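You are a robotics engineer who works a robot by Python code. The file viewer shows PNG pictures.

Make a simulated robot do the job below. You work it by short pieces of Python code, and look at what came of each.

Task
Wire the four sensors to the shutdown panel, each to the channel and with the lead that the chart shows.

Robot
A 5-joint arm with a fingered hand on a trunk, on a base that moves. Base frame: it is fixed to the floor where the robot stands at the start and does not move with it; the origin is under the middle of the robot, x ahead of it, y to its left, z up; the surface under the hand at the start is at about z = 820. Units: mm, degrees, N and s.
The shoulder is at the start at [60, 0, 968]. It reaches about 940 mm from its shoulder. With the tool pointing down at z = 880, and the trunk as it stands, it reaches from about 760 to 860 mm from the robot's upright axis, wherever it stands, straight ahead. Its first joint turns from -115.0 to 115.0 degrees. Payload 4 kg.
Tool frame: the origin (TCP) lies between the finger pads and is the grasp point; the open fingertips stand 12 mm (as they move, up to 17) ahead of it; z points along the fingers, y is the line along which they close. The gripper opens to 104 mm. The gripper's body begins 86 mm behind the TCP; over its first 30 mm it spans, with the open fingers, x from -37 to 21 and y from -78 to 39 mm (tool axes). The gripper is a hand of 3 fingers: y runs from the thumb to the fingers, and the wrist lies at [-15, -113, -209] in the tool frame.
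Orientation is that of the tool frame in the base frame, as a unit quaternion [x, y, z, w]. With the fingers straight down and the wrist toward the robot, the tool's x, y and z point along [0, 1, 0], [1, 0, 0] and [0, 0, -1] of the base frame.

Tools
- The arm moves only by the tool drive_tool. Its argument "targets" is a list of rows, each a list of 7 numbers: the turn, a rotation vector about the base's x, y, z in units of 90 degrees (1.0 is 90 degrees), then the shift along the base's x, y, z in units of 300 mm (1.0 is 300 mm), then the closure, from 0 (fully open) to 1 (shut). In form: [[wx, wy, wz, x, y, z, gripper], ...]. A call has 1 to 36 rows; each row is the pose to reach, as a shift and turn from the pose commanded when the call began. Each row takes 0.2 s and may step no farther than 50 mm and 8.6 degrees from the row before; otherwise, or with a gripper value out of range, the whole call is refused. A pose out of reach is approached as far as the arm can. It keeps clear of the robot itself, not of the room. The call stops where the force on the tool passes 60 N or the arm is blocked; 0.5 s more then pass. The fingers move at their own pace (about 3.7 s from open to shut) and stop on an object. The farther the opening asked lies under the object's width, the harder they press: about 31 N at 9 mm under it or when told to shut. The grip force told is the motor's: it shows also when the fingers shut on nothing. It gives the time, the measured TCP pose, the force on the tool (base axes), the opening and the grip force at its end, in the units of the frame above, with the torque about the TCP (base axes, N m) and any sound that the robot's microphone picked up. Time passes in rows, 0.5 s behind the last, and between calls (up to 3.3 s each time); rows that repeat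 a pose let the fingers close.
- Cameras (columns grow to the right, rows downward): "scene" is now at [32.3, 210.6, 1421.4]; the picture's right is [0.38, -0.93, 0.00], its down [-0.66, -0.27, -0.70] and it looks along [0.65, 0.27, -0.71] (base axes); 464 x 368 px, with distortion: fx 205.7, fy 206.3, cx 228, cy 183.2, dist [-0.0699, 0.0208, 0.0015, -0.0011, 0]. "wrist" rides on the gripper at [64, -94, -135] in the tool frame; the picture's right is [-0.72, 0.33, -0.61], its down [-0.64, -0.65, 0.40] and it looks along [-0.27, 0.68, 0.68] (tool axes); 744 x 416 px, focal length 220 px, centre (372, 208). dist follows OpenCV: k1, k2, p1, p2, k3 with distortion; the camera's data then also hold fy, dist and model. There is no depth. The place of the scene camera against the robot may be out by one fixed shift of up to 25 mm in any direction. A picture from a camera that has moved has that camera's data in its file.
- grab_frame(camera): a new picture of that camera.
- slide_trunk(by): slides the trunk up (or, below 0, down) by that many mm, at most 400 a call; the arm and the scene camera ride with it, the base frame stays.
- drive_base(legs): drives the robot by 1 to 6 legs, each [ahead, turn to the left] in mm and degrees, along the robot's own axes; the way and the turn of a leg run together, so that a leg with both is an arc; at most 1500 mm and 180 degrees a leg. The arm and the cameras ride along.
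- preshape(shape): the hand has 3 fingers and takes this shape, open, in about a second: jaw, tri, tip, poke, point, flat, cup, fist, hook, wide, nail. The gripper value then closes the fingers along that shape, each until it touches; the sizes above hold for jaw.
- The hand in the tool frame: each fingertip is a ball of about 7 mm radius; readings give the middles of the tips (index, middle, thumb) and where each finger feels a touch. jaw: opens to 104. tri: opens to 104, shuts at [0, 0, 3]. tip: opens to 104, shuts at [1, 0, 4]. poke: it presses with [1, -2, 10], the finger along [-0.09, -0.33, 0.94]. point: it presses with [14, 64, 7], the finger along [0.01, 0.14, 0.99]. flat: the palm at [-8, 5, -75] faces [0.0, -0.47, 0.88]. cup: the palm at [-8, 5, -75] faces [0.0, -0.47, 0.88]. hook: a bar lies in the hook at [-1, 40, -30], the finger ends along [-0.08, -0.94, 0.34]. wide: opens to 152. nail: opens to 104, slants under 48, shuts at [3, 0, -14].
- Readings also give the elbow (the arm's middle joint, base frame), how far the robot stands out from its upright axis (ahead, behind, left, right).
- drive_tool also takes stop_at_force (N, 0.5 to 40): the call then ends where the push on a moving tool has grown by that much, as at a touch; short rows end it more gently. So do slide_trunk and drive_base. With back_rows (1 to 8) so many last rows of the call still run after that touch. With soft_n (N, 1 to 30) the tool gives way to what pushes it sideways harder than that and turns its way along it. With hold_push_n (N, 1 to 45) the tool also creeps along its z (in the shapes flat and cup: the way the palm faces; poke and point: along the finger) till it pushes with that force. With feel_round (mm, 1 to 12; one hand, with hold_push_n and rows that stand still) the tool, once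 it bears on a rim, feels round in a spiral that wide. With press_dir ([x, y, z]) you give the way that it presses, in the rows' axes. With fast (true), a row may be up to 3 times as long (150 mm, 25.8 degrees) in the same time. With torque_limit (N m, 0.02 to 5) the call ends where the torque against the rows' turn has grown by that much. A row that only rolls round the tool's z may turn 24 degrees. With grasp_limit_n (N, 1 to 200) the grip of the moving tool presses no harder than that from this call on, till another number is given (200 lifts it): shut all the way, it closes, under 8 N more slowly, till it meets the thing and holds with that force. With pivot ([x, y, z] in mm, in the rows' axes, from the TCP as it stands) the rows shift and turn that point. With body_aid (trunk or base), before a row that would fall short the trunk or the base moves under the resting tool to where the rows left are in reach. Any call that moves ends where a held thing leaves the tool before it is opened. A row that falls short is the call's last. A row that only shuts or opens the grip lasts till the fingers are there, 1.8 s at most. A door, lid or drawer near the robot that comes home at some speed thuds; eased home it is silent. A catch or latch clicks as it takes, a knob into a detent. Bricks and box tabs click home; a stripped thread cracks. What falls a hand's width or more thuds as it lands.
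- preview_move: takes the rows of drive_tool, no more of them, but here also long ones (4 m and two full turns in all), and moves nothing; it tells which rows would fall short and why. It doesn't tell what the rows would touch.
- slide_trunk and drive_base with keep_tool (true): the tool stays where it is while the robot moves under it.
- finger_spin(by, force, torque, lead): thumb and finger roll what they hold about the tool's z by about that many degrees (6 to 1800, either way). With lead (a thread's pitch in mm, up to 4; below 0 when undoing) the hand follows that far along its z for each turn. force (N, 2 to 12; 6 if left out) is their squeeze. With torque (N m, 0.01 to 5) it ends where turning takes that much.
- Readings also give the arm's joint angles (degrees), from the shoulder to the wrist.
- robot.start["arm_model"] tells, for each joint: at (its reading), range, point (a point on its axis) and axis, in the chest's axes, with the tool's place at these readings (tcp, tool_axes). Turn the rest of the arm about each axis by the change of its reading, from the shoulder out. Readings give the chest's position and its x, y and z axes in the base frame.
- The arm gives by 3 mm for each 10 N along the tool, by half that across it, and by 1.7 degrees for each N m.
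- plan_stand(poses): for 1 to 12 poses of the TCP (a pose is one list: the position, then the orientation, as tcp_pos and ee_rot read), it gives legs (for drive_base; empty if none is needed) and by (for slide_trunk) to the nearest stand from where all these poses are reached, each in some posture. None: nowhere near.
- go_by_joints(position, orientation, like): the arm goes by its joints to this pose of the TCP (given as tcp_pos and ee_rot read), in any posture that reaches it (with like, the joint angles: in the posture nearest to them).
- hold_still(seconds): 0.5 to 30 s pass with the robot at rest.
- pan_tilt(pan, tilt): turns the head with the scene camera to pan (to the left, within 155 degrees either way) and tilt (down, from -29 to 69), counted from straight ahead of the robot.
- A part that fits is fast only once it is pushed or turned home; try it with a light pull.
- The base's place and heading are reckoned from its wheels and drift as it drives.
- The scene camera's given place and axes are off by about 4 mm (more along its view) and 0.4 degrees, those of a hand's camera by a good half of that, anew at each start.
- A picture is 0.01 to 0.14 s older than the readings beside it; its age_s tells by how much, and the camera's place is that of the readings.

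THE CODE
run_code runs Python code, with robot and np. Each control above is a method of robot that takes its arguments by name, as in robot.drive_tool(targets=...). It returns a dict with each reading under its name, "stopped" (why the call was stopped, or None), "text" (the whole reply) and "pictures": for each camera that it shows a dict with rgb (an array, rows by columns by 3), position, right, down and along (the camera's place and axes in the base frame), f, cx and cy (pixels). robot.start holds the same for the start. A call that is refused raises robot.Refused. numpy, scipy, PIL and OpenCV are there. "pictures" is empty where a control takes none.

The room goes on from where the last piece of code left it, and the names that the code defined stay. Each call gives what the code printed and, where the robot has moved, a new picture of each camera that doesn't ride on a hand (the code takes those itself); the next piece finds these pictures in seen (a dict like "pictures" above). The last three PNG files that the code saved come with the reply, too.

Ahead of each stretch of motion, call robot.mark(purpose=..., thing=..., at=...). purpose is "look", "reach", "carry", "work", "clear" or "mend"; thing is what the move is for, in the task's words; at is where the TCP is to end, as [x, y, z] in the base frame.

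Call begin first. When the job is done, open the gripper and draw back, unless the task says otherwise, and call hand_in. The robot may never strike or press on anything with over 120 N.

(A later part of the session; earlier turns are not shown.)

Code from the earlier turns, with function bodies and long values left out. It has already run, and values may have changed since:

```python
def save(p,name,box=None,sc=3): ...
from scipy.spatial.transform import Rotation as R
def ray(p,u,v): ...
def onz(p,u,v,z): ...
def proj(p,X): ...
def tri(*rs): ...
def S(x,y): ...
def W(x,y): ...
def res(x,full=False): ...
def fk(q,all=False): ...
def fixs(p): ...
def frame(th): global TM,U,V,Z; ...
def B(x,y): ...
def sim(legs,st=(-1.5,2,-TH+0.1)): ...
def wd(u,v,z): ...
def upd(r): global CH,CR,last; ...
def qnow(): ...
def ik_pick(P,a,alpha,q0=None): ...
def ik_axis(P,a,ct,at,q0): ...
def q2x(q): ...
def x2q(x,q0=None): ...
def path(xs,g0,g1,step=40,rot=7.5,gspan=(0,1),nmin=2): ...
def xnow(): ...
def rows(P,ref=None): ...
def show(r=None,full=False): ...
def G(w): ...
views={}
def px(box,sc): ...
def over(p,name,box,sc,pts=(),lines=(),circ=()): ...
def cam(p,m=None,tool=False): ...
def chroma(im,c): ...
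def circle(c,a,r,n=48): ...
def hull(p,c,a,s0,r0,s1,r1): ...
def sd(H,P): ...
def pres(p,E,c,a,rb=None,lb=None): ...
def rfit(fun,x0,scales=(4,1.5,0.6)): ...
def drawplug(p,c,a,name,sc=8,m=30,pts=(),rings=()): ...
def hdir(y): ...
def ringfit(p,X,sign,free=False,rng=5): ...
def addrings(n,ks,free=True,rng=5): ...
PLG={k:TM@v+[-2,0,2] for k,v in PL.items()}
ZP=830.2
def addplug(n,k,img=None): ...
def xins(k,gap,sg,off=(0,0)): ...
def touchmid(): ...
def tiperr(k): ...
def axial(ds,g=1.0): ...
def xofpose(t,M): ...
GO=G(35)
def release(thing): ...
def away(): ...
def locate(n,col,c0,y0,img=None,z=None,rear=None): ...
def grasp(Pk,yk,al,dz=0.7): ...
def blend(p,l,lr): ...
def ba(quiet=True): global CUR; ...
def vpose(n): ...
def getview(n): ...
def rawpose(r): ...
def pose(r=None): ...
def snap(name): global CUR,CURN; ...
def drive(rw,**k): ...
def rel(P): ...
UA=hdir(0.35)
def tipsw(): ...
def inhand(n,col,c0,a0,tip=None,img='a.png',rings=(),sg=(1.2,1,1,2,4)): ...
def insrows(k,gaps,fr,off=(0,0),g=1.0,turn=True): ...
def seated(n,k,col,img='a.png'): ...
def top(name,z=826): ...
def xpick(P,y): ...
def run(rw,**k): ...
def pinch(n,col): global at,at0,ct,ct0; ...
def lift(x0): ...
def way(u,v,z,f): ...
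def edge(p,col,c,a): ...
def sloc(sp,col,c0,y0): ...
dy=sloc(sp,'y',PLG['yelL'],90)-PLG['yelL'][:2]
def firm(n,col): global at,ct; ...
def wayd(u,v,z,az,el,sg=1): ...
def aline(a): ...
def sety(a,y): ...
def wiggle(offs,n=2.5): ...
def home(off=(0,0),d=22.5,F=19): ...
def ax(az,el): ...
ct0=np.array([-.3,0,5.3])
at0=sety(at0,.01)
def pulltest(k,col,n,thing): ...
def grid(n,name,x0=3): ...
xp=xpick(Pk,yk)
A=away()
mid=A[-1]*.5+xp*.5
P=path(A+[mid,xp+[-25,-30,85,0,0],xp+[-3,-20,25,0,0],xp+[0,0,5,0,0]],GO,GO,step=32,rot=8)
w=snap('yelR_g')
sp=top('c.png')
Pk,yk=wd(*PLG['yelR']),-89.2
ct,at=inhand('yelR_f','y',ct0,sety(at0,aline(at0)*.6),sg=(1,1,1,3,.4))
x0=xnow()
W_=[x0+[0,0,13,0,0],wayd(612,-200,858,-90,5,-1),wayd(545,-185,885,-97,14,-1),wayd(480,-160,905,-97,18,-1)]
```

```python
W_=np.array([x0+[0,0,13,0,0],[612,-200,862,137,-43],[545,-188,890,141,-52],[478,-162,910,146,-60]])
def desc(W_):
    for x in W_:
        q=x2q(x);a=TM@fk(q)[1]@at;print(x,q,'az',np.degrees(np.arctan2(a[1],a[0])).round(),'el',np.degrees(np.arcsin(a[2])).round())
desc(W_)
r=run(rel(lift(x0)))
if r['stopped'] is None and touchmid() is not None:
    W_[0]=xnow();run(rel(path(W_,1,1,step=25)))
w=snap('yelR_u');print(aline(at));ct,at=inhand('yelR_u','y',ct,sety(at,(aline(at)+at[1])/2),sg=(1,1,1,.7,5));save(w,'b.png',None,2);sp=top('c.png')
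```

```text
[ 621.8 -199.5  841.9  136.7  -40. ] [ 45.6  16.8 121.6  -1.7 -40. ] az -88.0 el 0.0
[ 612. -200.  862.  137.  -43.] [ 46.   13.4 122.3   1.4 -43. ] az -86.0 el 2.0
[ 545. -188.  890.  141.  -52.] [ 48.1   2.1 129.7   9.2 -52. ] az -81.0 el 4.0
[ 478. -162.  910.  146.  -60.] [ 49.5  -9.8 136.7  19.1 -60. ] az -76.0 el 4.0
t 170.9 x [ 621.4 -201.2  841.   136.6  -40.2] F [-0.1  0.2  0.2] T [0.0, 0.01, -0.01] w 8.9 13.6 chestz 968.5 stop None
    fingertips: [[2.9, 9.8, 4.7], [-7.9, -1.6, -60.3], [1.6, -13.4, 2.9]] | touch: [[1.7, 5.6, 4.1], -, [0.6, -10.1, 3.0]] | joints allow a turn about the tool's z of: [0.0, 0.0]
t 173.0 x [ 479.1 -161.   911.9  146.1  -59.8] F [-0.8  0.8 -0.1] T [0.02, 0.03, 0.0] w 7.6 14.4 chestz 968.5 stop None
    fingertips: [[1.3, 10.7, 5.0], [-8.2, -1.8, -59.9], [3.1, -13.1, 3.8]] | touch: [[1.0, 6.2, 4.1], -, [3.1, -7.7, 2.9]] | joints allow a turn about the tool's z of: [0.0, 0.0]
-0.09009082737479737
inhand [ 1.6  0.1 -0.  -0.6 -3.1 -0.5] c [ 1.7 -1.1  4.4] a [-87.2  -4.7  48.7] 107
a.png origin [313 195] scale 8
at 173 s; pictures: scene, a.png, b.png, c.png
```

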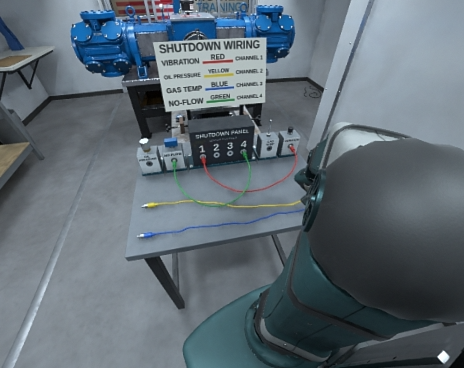

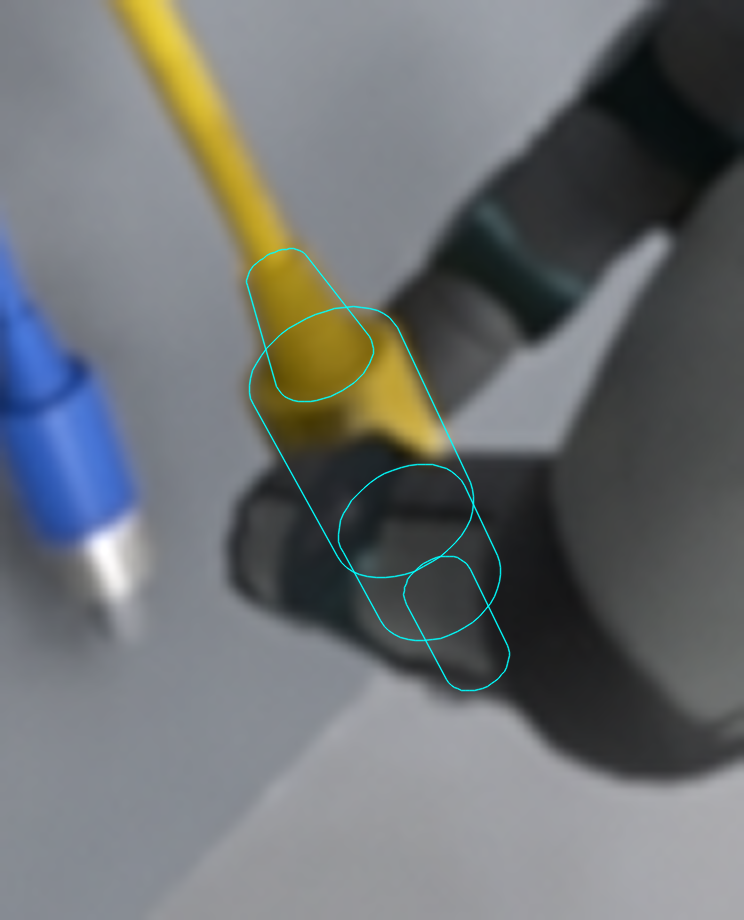

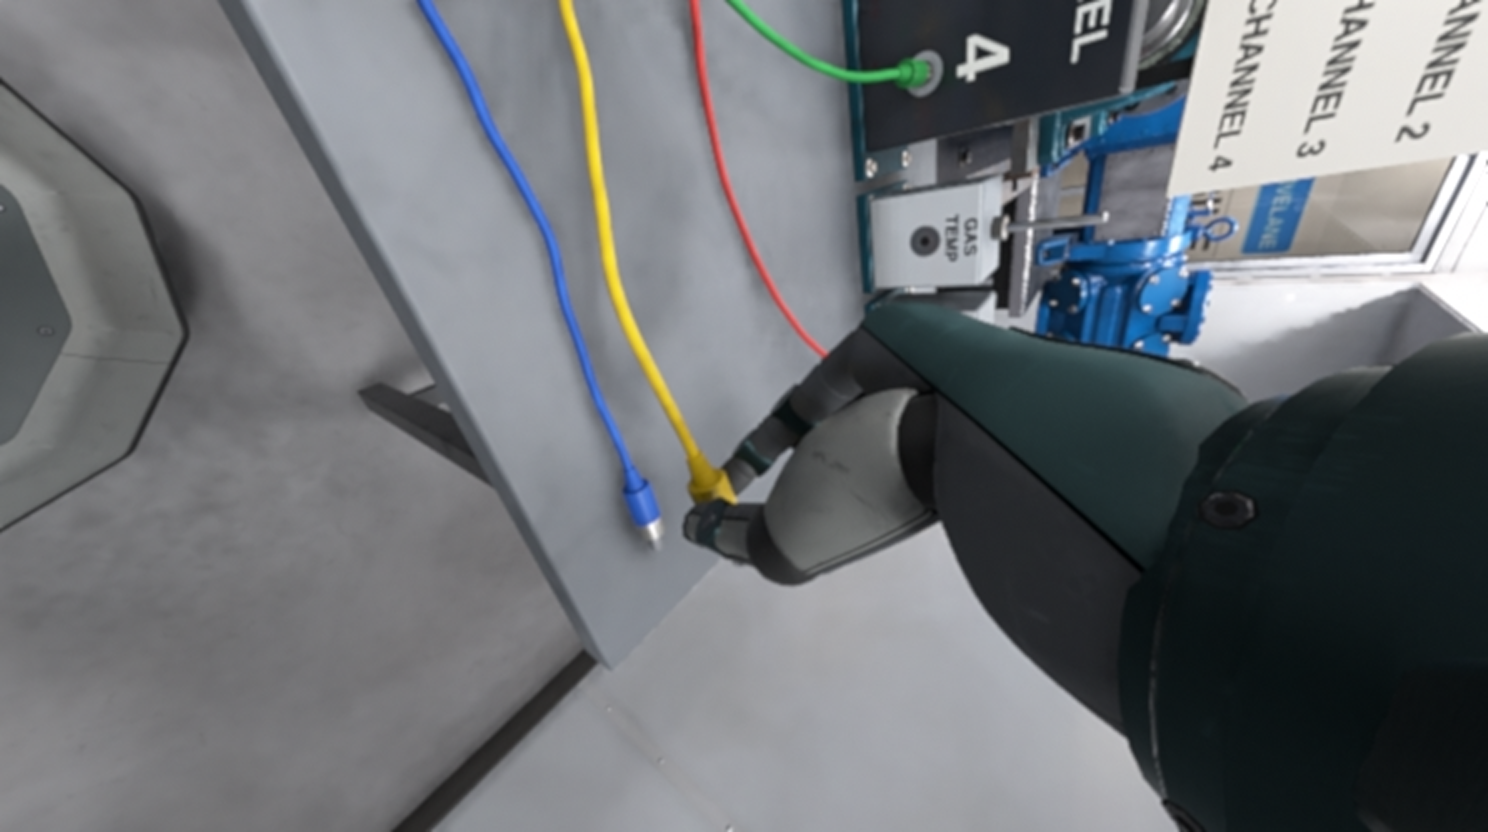

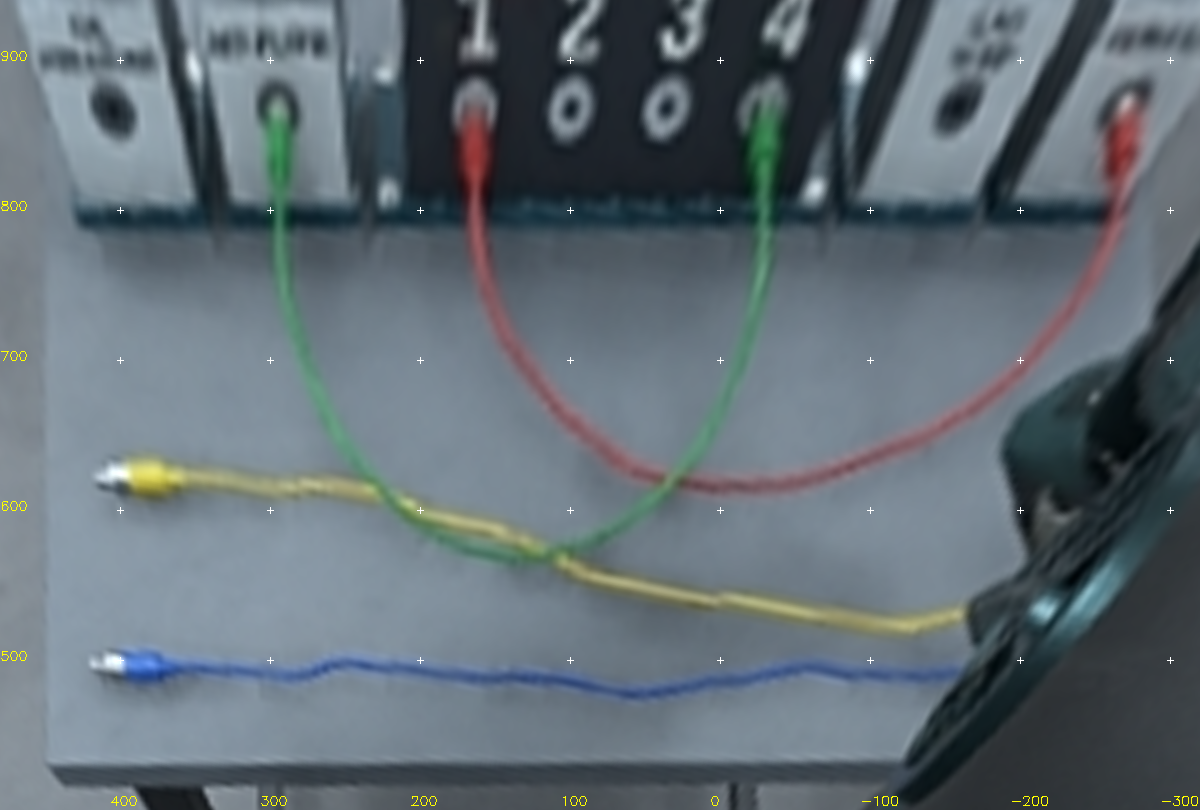

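```python
xi=xins('2',13,-1,(.7,1.2));x0=xnow()
W_=[x0,way(540,-115,940,.25),way(640,-30,950,.6),way(700,70,925,.9),xi+[-25,0,2,0,0],xi];desc(W_)
run(rel(path(W_,1,1,step=30)))
w=snap('yelR_i');addrings('yelR_i',['2'],free=False,rng=3);addrings('yelR_i',['3']);ba();print(aline(at));ct1,at1=inhand('yelR_i','y',ct,sety(at,aline(at)),rings=['2'],sg=(1,1,1,1,5));save(w,'b.png',None,2);sp=top('c.png')
```

```text
[ 479.1 -161.   911.9  146.1  -59.8] [ 49.3  -9.9 136.4  19.6 -59.8] az -80.0 el 2.0
[ 540.  -115.   940.   149.3  -70.7] [ 38.7  -6.8 127.8  28.2 -70.7] az -60.0 el 3.0
[640.  -30.  950.  153.6 -85.9] [ 24.    4.4 113.3  35.9 -85.9] az -32.0 el 3.0
[700.   70.  925.  157.4 -98.9] [ 12.   14.5 104.4  38.5 -98.9] az -7.0 el 1.0
[ 720.8  110.8  885.4  158.7 -103.2] [   7.9   20.9  102.2   35.6 -103.2] az 1.0 el 0.0
[ 745.8  110.8  883.4  158.7 -103.2] [   8.2   24.8   96.6   37.3 -103.2] az 0.0 el -0.0
t 176.5 x [ 744.2  109.2  881.6  158.5 -103.3] F [ 0.8 -0.4 -0.6] T [-0.02, 0.03, 0.06] w 6.6 13.8 chestz 968.5 stop None
    fingertips: [[1.3, 10.7, 5.0], [-8.2, -1.8, -59.9], [-0.7, -13.4, 1.9]] | touch: [[0.9, 6.2, 3.5], -, [-0.3, -9.4, 3.0]] | joints allow a turn about the tool's z of: [0.0, 0.0]
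yelR_i 2 [378.1 288. ] [-0.3  1. ] 12.4 0.82
yelR_i 3 [323.1 328.1] [ 0.6 -0.1] 13.4 1.67
cost 86.6 292 mount [-2.2 -0.1  0.4] [-16.6  -8.1   9.7] face [ -0.3 794.2 882.4 794.2 882.3 828.3]
0.009683087842324514
inhand [-1.1 -0.9 -0.5 -0.   7.6 -0.3] c [ 0.5 -1.9  3.8] a [-92.9   0.9  36.9] 108
a.png origin [310 198] scale 8
tip-socket [-14.6   3.6   3.1] axis [56.7  7.5  4. ]
at 177 s; pictures: scene, a.png, b.png, c.png
```

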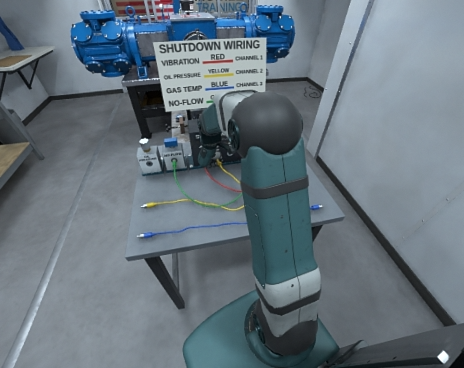

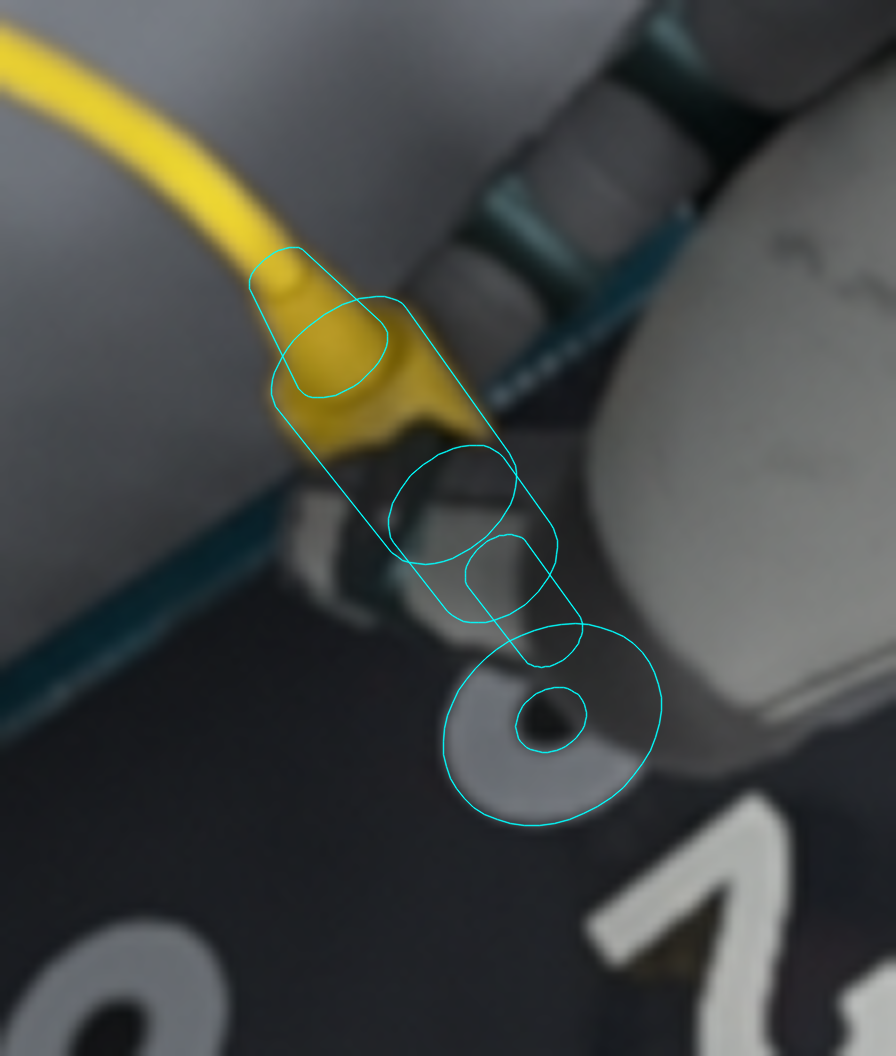

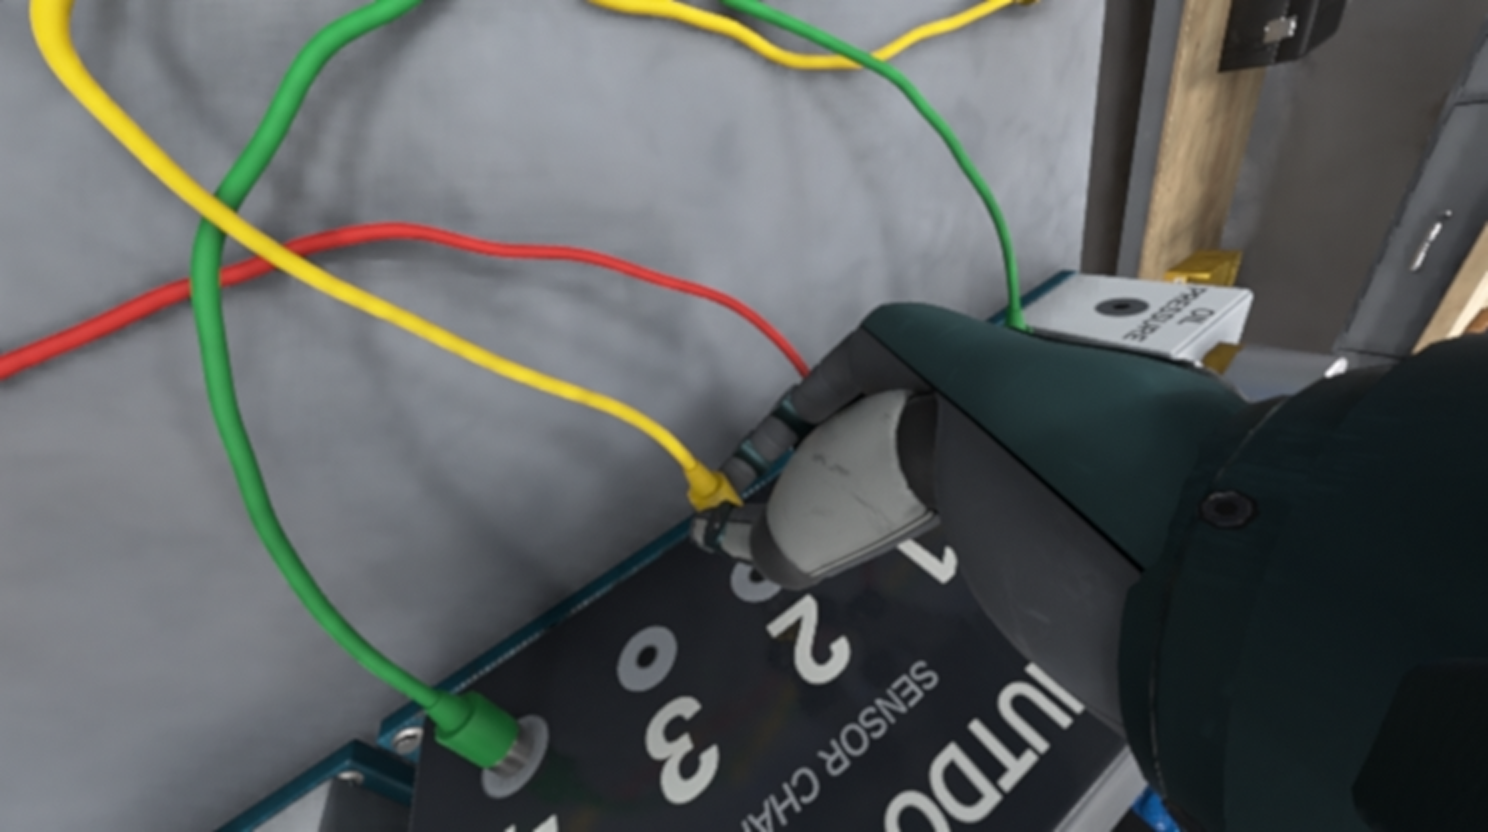

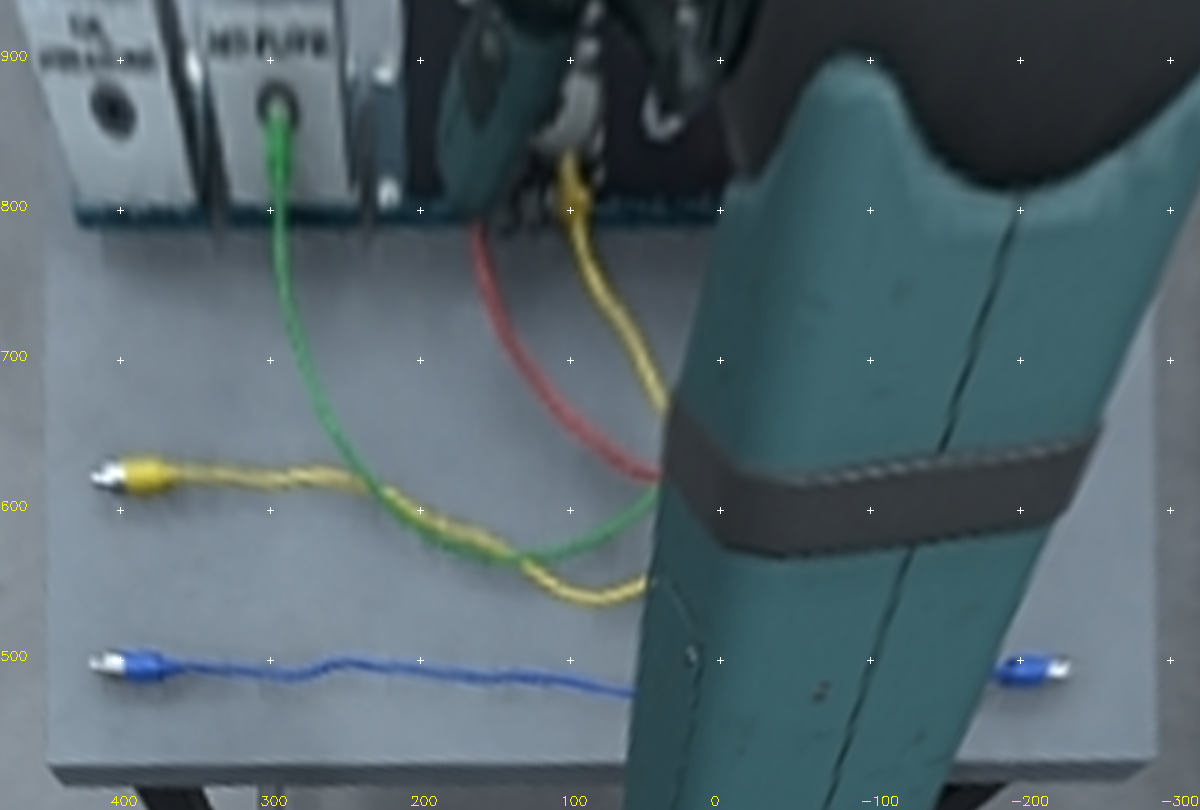

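```python
def debias(a,d=1.6): return R.from_rotvec([0,np.radians(d),0]).apply(a)
ct,at=ct1,debias(at1);print(at*100,tiperr('2'))
robot.mark(purpose='work',thing='yellow lead, plug into channel 2',at=list(pose()[0]+27*UA))
drive(insrows('2',[11,7,4],[.4,.75,.85],off=(.6,.9)))
w=snap('yelR_j');addrings('yelR_j',['3','oil']);ba();print(tiperr('2'),aline(at));ct1,at1=inhand('yelR_j','y',ct,sety(at,(at[1]+aline(at))/2),rings=['2'],sg=(1,1,1,1,5))
ct,at=ct1,debias(at1);print(tiperr('2'))
```

```text
[-91.9   0.9  39.5] [-14.5   3.    2.3]
t 177.6 x [754.2 110.9 880.7 160.6 -97.7] F [ 0.9 -1.4  0.6] T [0.0, -0.02, 0.03] w 7.4 13.6 chestz 968.5 stop None
    fingertips: [[1.3, 10.7, 5.0], [-8.1, -1.8, -60.5], [1.7, -14.2, 2.8]] | touch: [[1.4, 5.7, 3.6], -, [0.9, -8.7, 3.1]] | joints allow a turn about the tool's z of: [20.0, 0.0]
yelR_j 3 [322.7 327. ] [-1.4 -0.6] 13.3 1.7
yelR_j oil [556.7 124.6] [-1.6 -0.1] 12.3 1.98
cost 90.2 296 mount [-2.2 -0.1  0.4] [-16.9  -7.8   8.7] face [ -0.3 794.1 882.5 794.2 882.3 828.3]
[-3.5  1.8  0.7] -0.049661116277880564
inhand [ 0.5 -0.4  0.3 -0.8 -0.7 -0.1] c [ 1.  -2.3  4.1] a [-91.4  -3.5  40.5] 113
a.png origin [311 197] scale 8
tip-socket [-3.8 -0.2  1.2] axis [57.3 -1.2  1.5]
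[-3.8 -0.8  0.4]
at 178 s; pictures: scene, a.png
```

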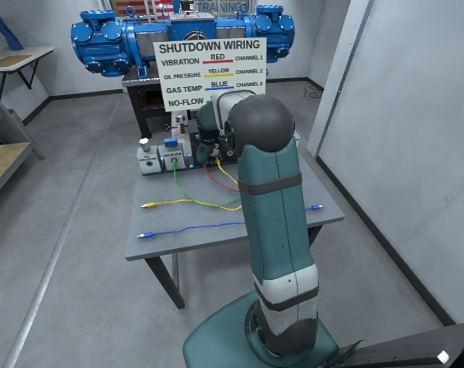

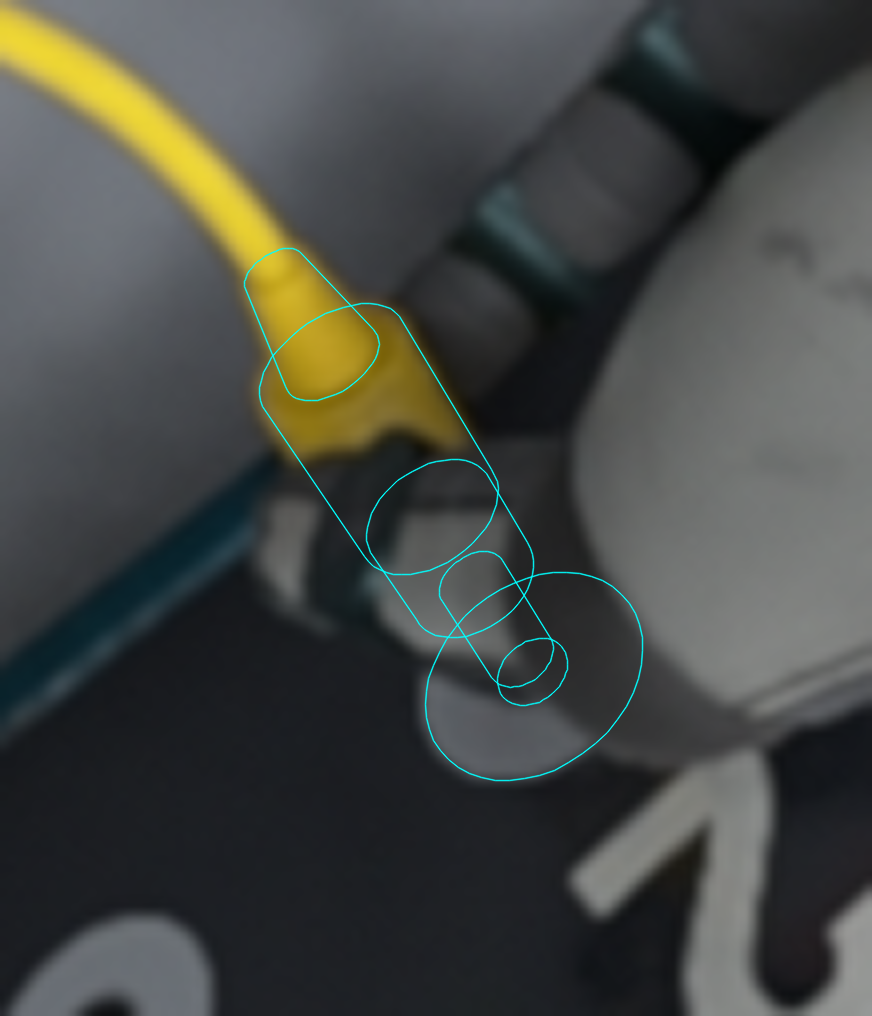

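```python
home((.9,.4),d=10.5,F=3.5)
w=snap('yelR_k');addrings('yelR_k',['3','oil']);ba();print(tiperr('2'),aline(at));ct1,at1=inhand('yelR_k','y',ct,sety(at,(at[1]+aline(at))/2),rings=['2'],sg=(2,1,1,1,4))
```

```text
t 179.7 x [764.4 112.7 881.3 160.5 -97.9] F [ 0.1 -0.2 -0.1] T [0.04, 0.01, -0.01] w 7.8 21.4 chestz 968.5 stop stopped in row 7: the force on the tool changed by as much as was asked; the commanded pose now lies on the row's line, as far along as the tool got
    fingertips: [[0.0, 8.7, 4.3], [-7.8, -2.3, -58.4], [1.2, -13.9, 3.2]] | touch: [[1.1, 5.4, 4.1], -, [1.2, -8.4, 2.5]] | joints allow a turn about the tool's z of: [20.0, 0.0] | stopped in row 7: the force on the tool changed by as much as was asked; the commanded pose now lies on the row's line, as far along as the tool got
yelR_k 3 [315.7 322.1] [ 0.7 -0.4] 13.3 1.69
yelR_k oil [556.9 118. ] [-0.4  0.3] 12.3 1.98
cost 91.2 300 mount [-2.2 -0.1  0.4] [-16.6  -7.7   9. ] face [ -0.3 794.1 882.5 794.2 882.3 828.3]
[5.7 0.2 0.5] -0.06884743773115981
inhand [-0.2 -0.2  0.  -0.3  3.6 -0.1] c [ 0.9 -2.5  4.2] a [-92.6  -5.6  37.3] 114
a.png origin [310 197] scale 8
tip-socket [5.8 0.8 2.8] axis [57.2 -0.8  4. ]
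at 180 s; pictures: scene, a.png
```

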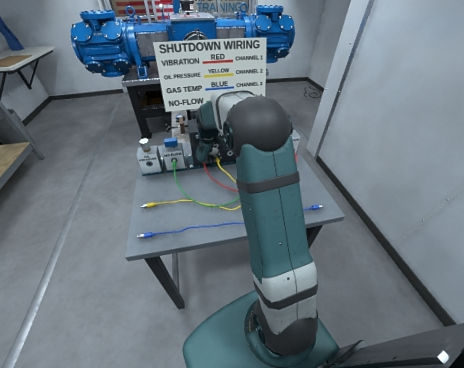

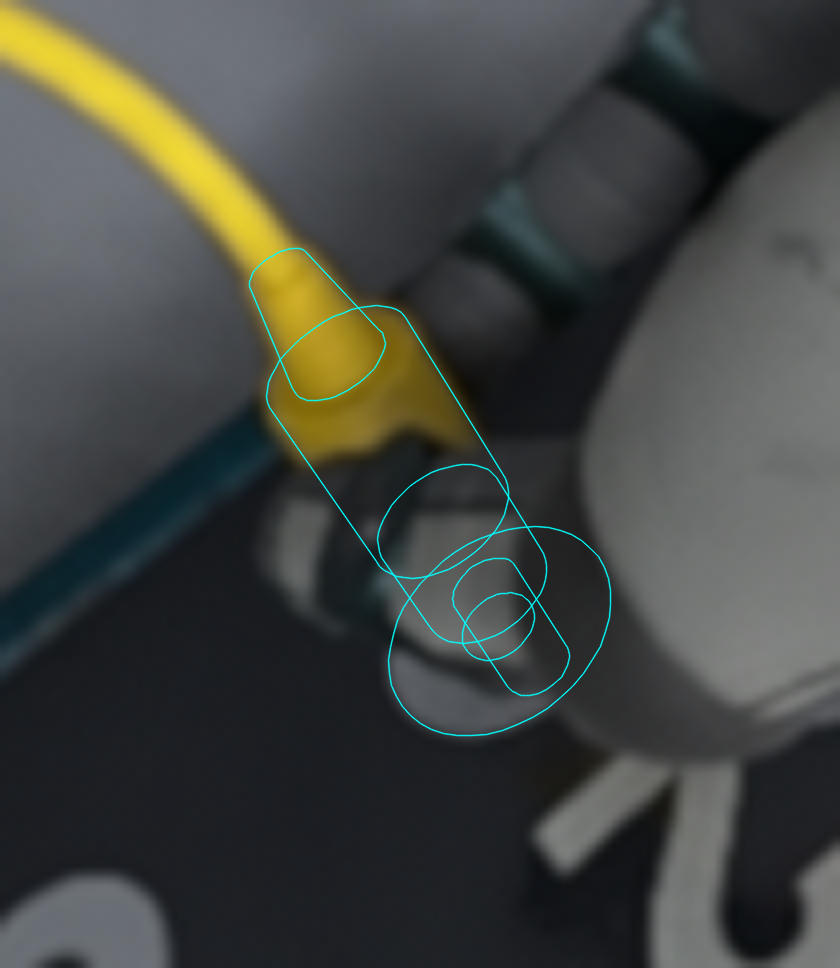

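```python
r=home((-.5,.3),d=21,F=18);print(tiperr('2'))
w=snap('yelR_m');seated('yelR_m','2','y')
GO=G(28)
if 'snap' in r['text']: pulltest('2','y','yelR_o','yellow lead, plug in channel 2');sp=top('c.png')
GO=G(35)
```

```text
t 182.8 x [772.  113.3 881.1 161.3 -97.8] F [-7.6 -1.6  1.7] T [-0.01, 0.02, 0.03] w 7.1 30.8 chestz 968.5 stop stopped in row 13: the force on the tool changed by as much as was asked; the commanded pose now lies on the row's line, as far along as the tool got
    fingertips: [[0.0, 8.7, 4.3], [-7.8, -2.3, -58.4], [3.1, -12.9, 3.0]] | touch: [[1.5, 6.1, 3.5], -, [3.6, -9.5, 3.5]] | joints allow a turn about the tool's z of: [20.0, 0.0] | heard: snap | stopped in row 13: the force on the tool changed by as much as was asked; the commanded pose now lies on the row's line, as far along as the tool got
[13.6  1.1 -0.4]
seated 2 depth,side [ 6.1 -0.2] 14
a.png origin [307 199] scale 6
t 183.8 x [770.6 112.  882.2 160.5 -98. ] F [ 5.9 -0.9 -0.1] T [0.02, -0.01, 0.02] w 7.5 31.0 chestz 967.8 stop None
    fingertips: [[1.2, 9.7, 4.2], [-7.8, -2.3, -58.4], [1.4, -13.6, 3.7]] | touch: [[1.0, 6.0, 3.4], -, [1.0, -8.5, 2.9]] | joints allow a turn about the tool's z of: [20.0, 0.0]
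seated 2 depth,side [12.3  1.5] 91
a.png origin [309 198] scale 6
pull 5.851545334400451
t 186.1 x [769.3 112.1 883.4 160.6 -98. ] F [-2.4 -2.9  1.3] T [0.01, 0.05, 0.08] w 28.7 0.1 chestz 966.1 stop None
    mean force: [0.0, -1.32, 0.64] | fingertips: [[0.3, 21.0, 3.3], [-9.0, -3.2, -49.3], [0.1, -21.6, 2.9]] | touch: [[-2.1, 37.8, -27.0], -, -] | joints allow a turn about the tool's z of: [20.0, 0.0]
seated 2 depth,side [11.7  1.6] 108
a.png origin [309 199] scale 6
at 186 s; pictures: scene, a.png, b.png, c.png
```

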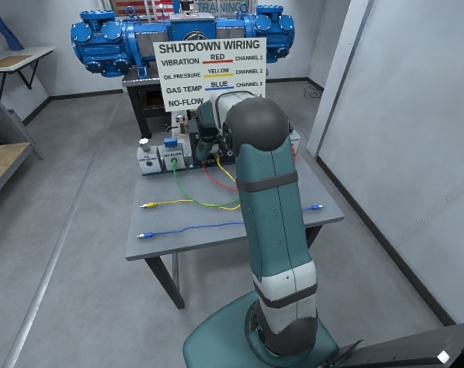

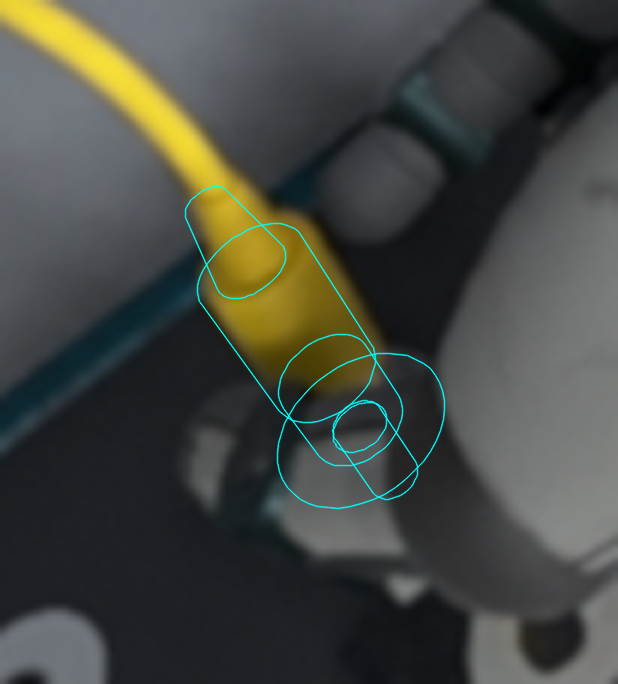

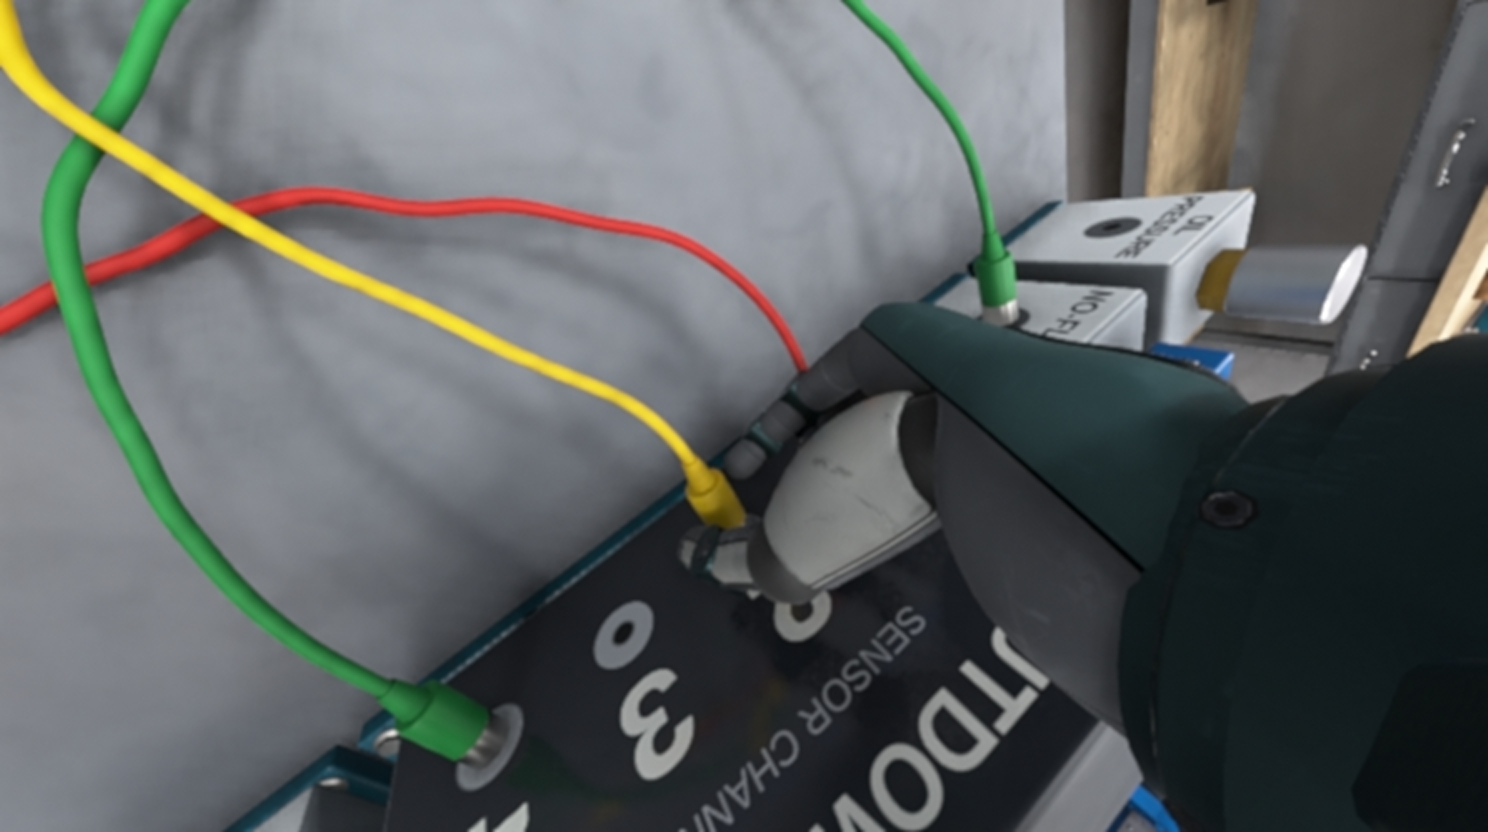

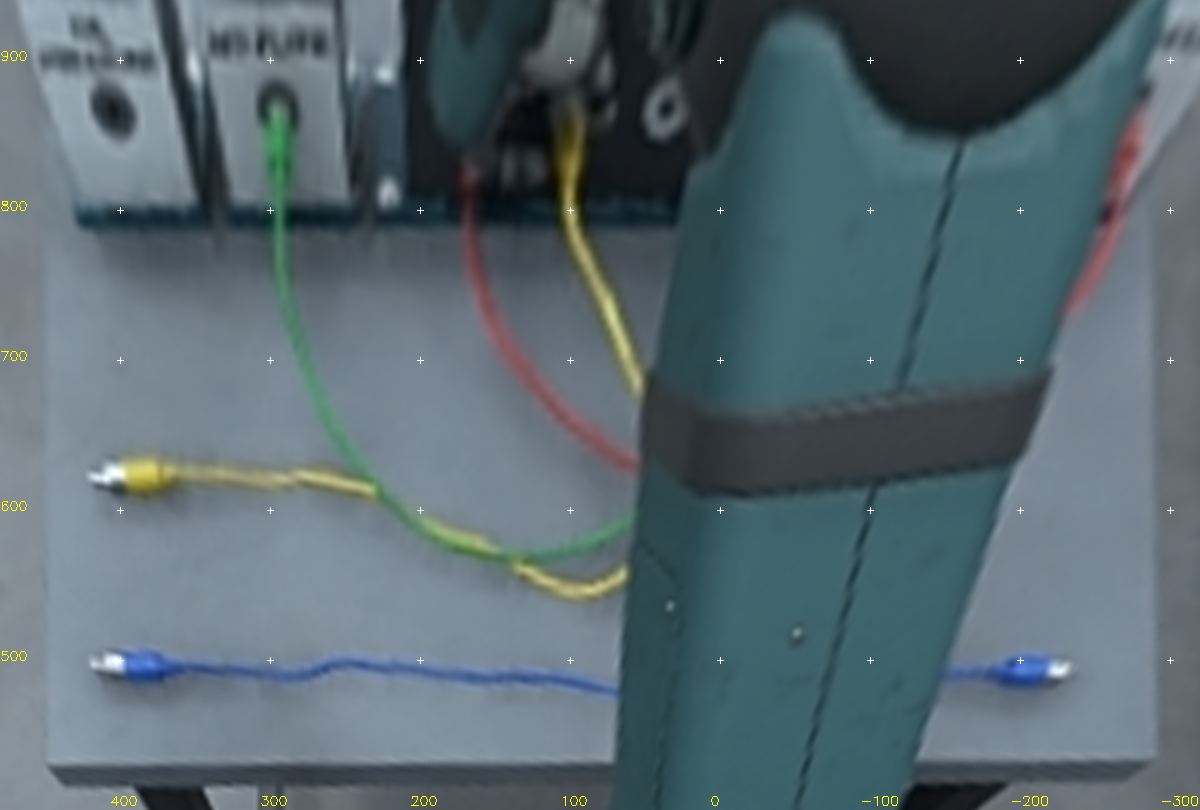

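```python
t,M=pose();print(TM@(t+M@[-2.1,37.8,-27]))
Pk,yk=wd(*(sloc(sp,'y',PLG['yelL'],92)-dy),ZP),92;print(TM@Pk)
xp=xpick(Pk,yk);x0=xnow()
A=[x0,x0+[-12,-1,10,0,0],x0+[-22,-1,28,0,0],x0+[-35,10,58,0,0]]
mid=A[-1]*.5+xp*.5;mid[:3]=[660,250,965]
P=path(A+[mid,xp+[0,-25,95,0,0],xp+[0,-3,25,0,0],xp+[0,0,6,0,0]],G(28),GO,step=36,rot=8,gspan=(.25,.4))
P=[fk(x2q(x0+[-7,-.7,6,0,0]))+(G(28),)]+P
for t,M,g in P[:6]: print(TM@(t+M@[0,21,4]),TM@(t+M@[-2,37.8,-27]))
robot.mark(purpose='reach',thing='yellow lead, left plug',at=list(fk(x2q(xp))[0]))
run(rel(P))
w=snap('yelL_g');addrings('yelL_g',['oil']);ba();Pk,yk=locate('yelL_g','y',TM@Pk,yk,'a.png');save(w,'b.png',None,2);sp=top('c.png')
```

```text
[759.1 160.  884.1]
[620.5 384.5 828.3]
[763.2 128.3 877.1] [752.  159.2 890.1]
[756.7 128.4 885.3] [745.5 159.3 898.2]
[740.1 136.9 914.8] [729.1 167.7 928.1]
[727.5 158.9 929.2] [719.9 190.  944.2]
[718.4 177.8 936.3] [714.2 208.5 953.2]
[710.2 195.4 941.5] [709.5 225.2 960.5]
t 190.6 x [620.  385.7 834.2 138.   37. ] F [-0.2 -0.5  0.3] T [0.02, 0.0, 0.02] w 35.4 0.1 chestz 966.1 stop None
    fingertips: [[-0.8, 25.4, 4.5], [-9.2, -3.6, -47.6], [0.7, -26.6, 3.3]] | joints allow a turn about the tool's z of: [0.0, 0.0]
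yelL_g oil [429.  113.4] [-0.1  0. ] 12.5 2.03
cost 91.2 302 mount [-2.2 -0.1  0.4] [-16.5  -7.7   9. ] face [ -0.3 794.1 882.5 794.2 882.3 828.3]
yelL_g y [620.1 383.5  93.6] inl 145
a.png origin [293 207] scale 8
at 191 s; pictures: scene, a.png, b.png, c.png
```

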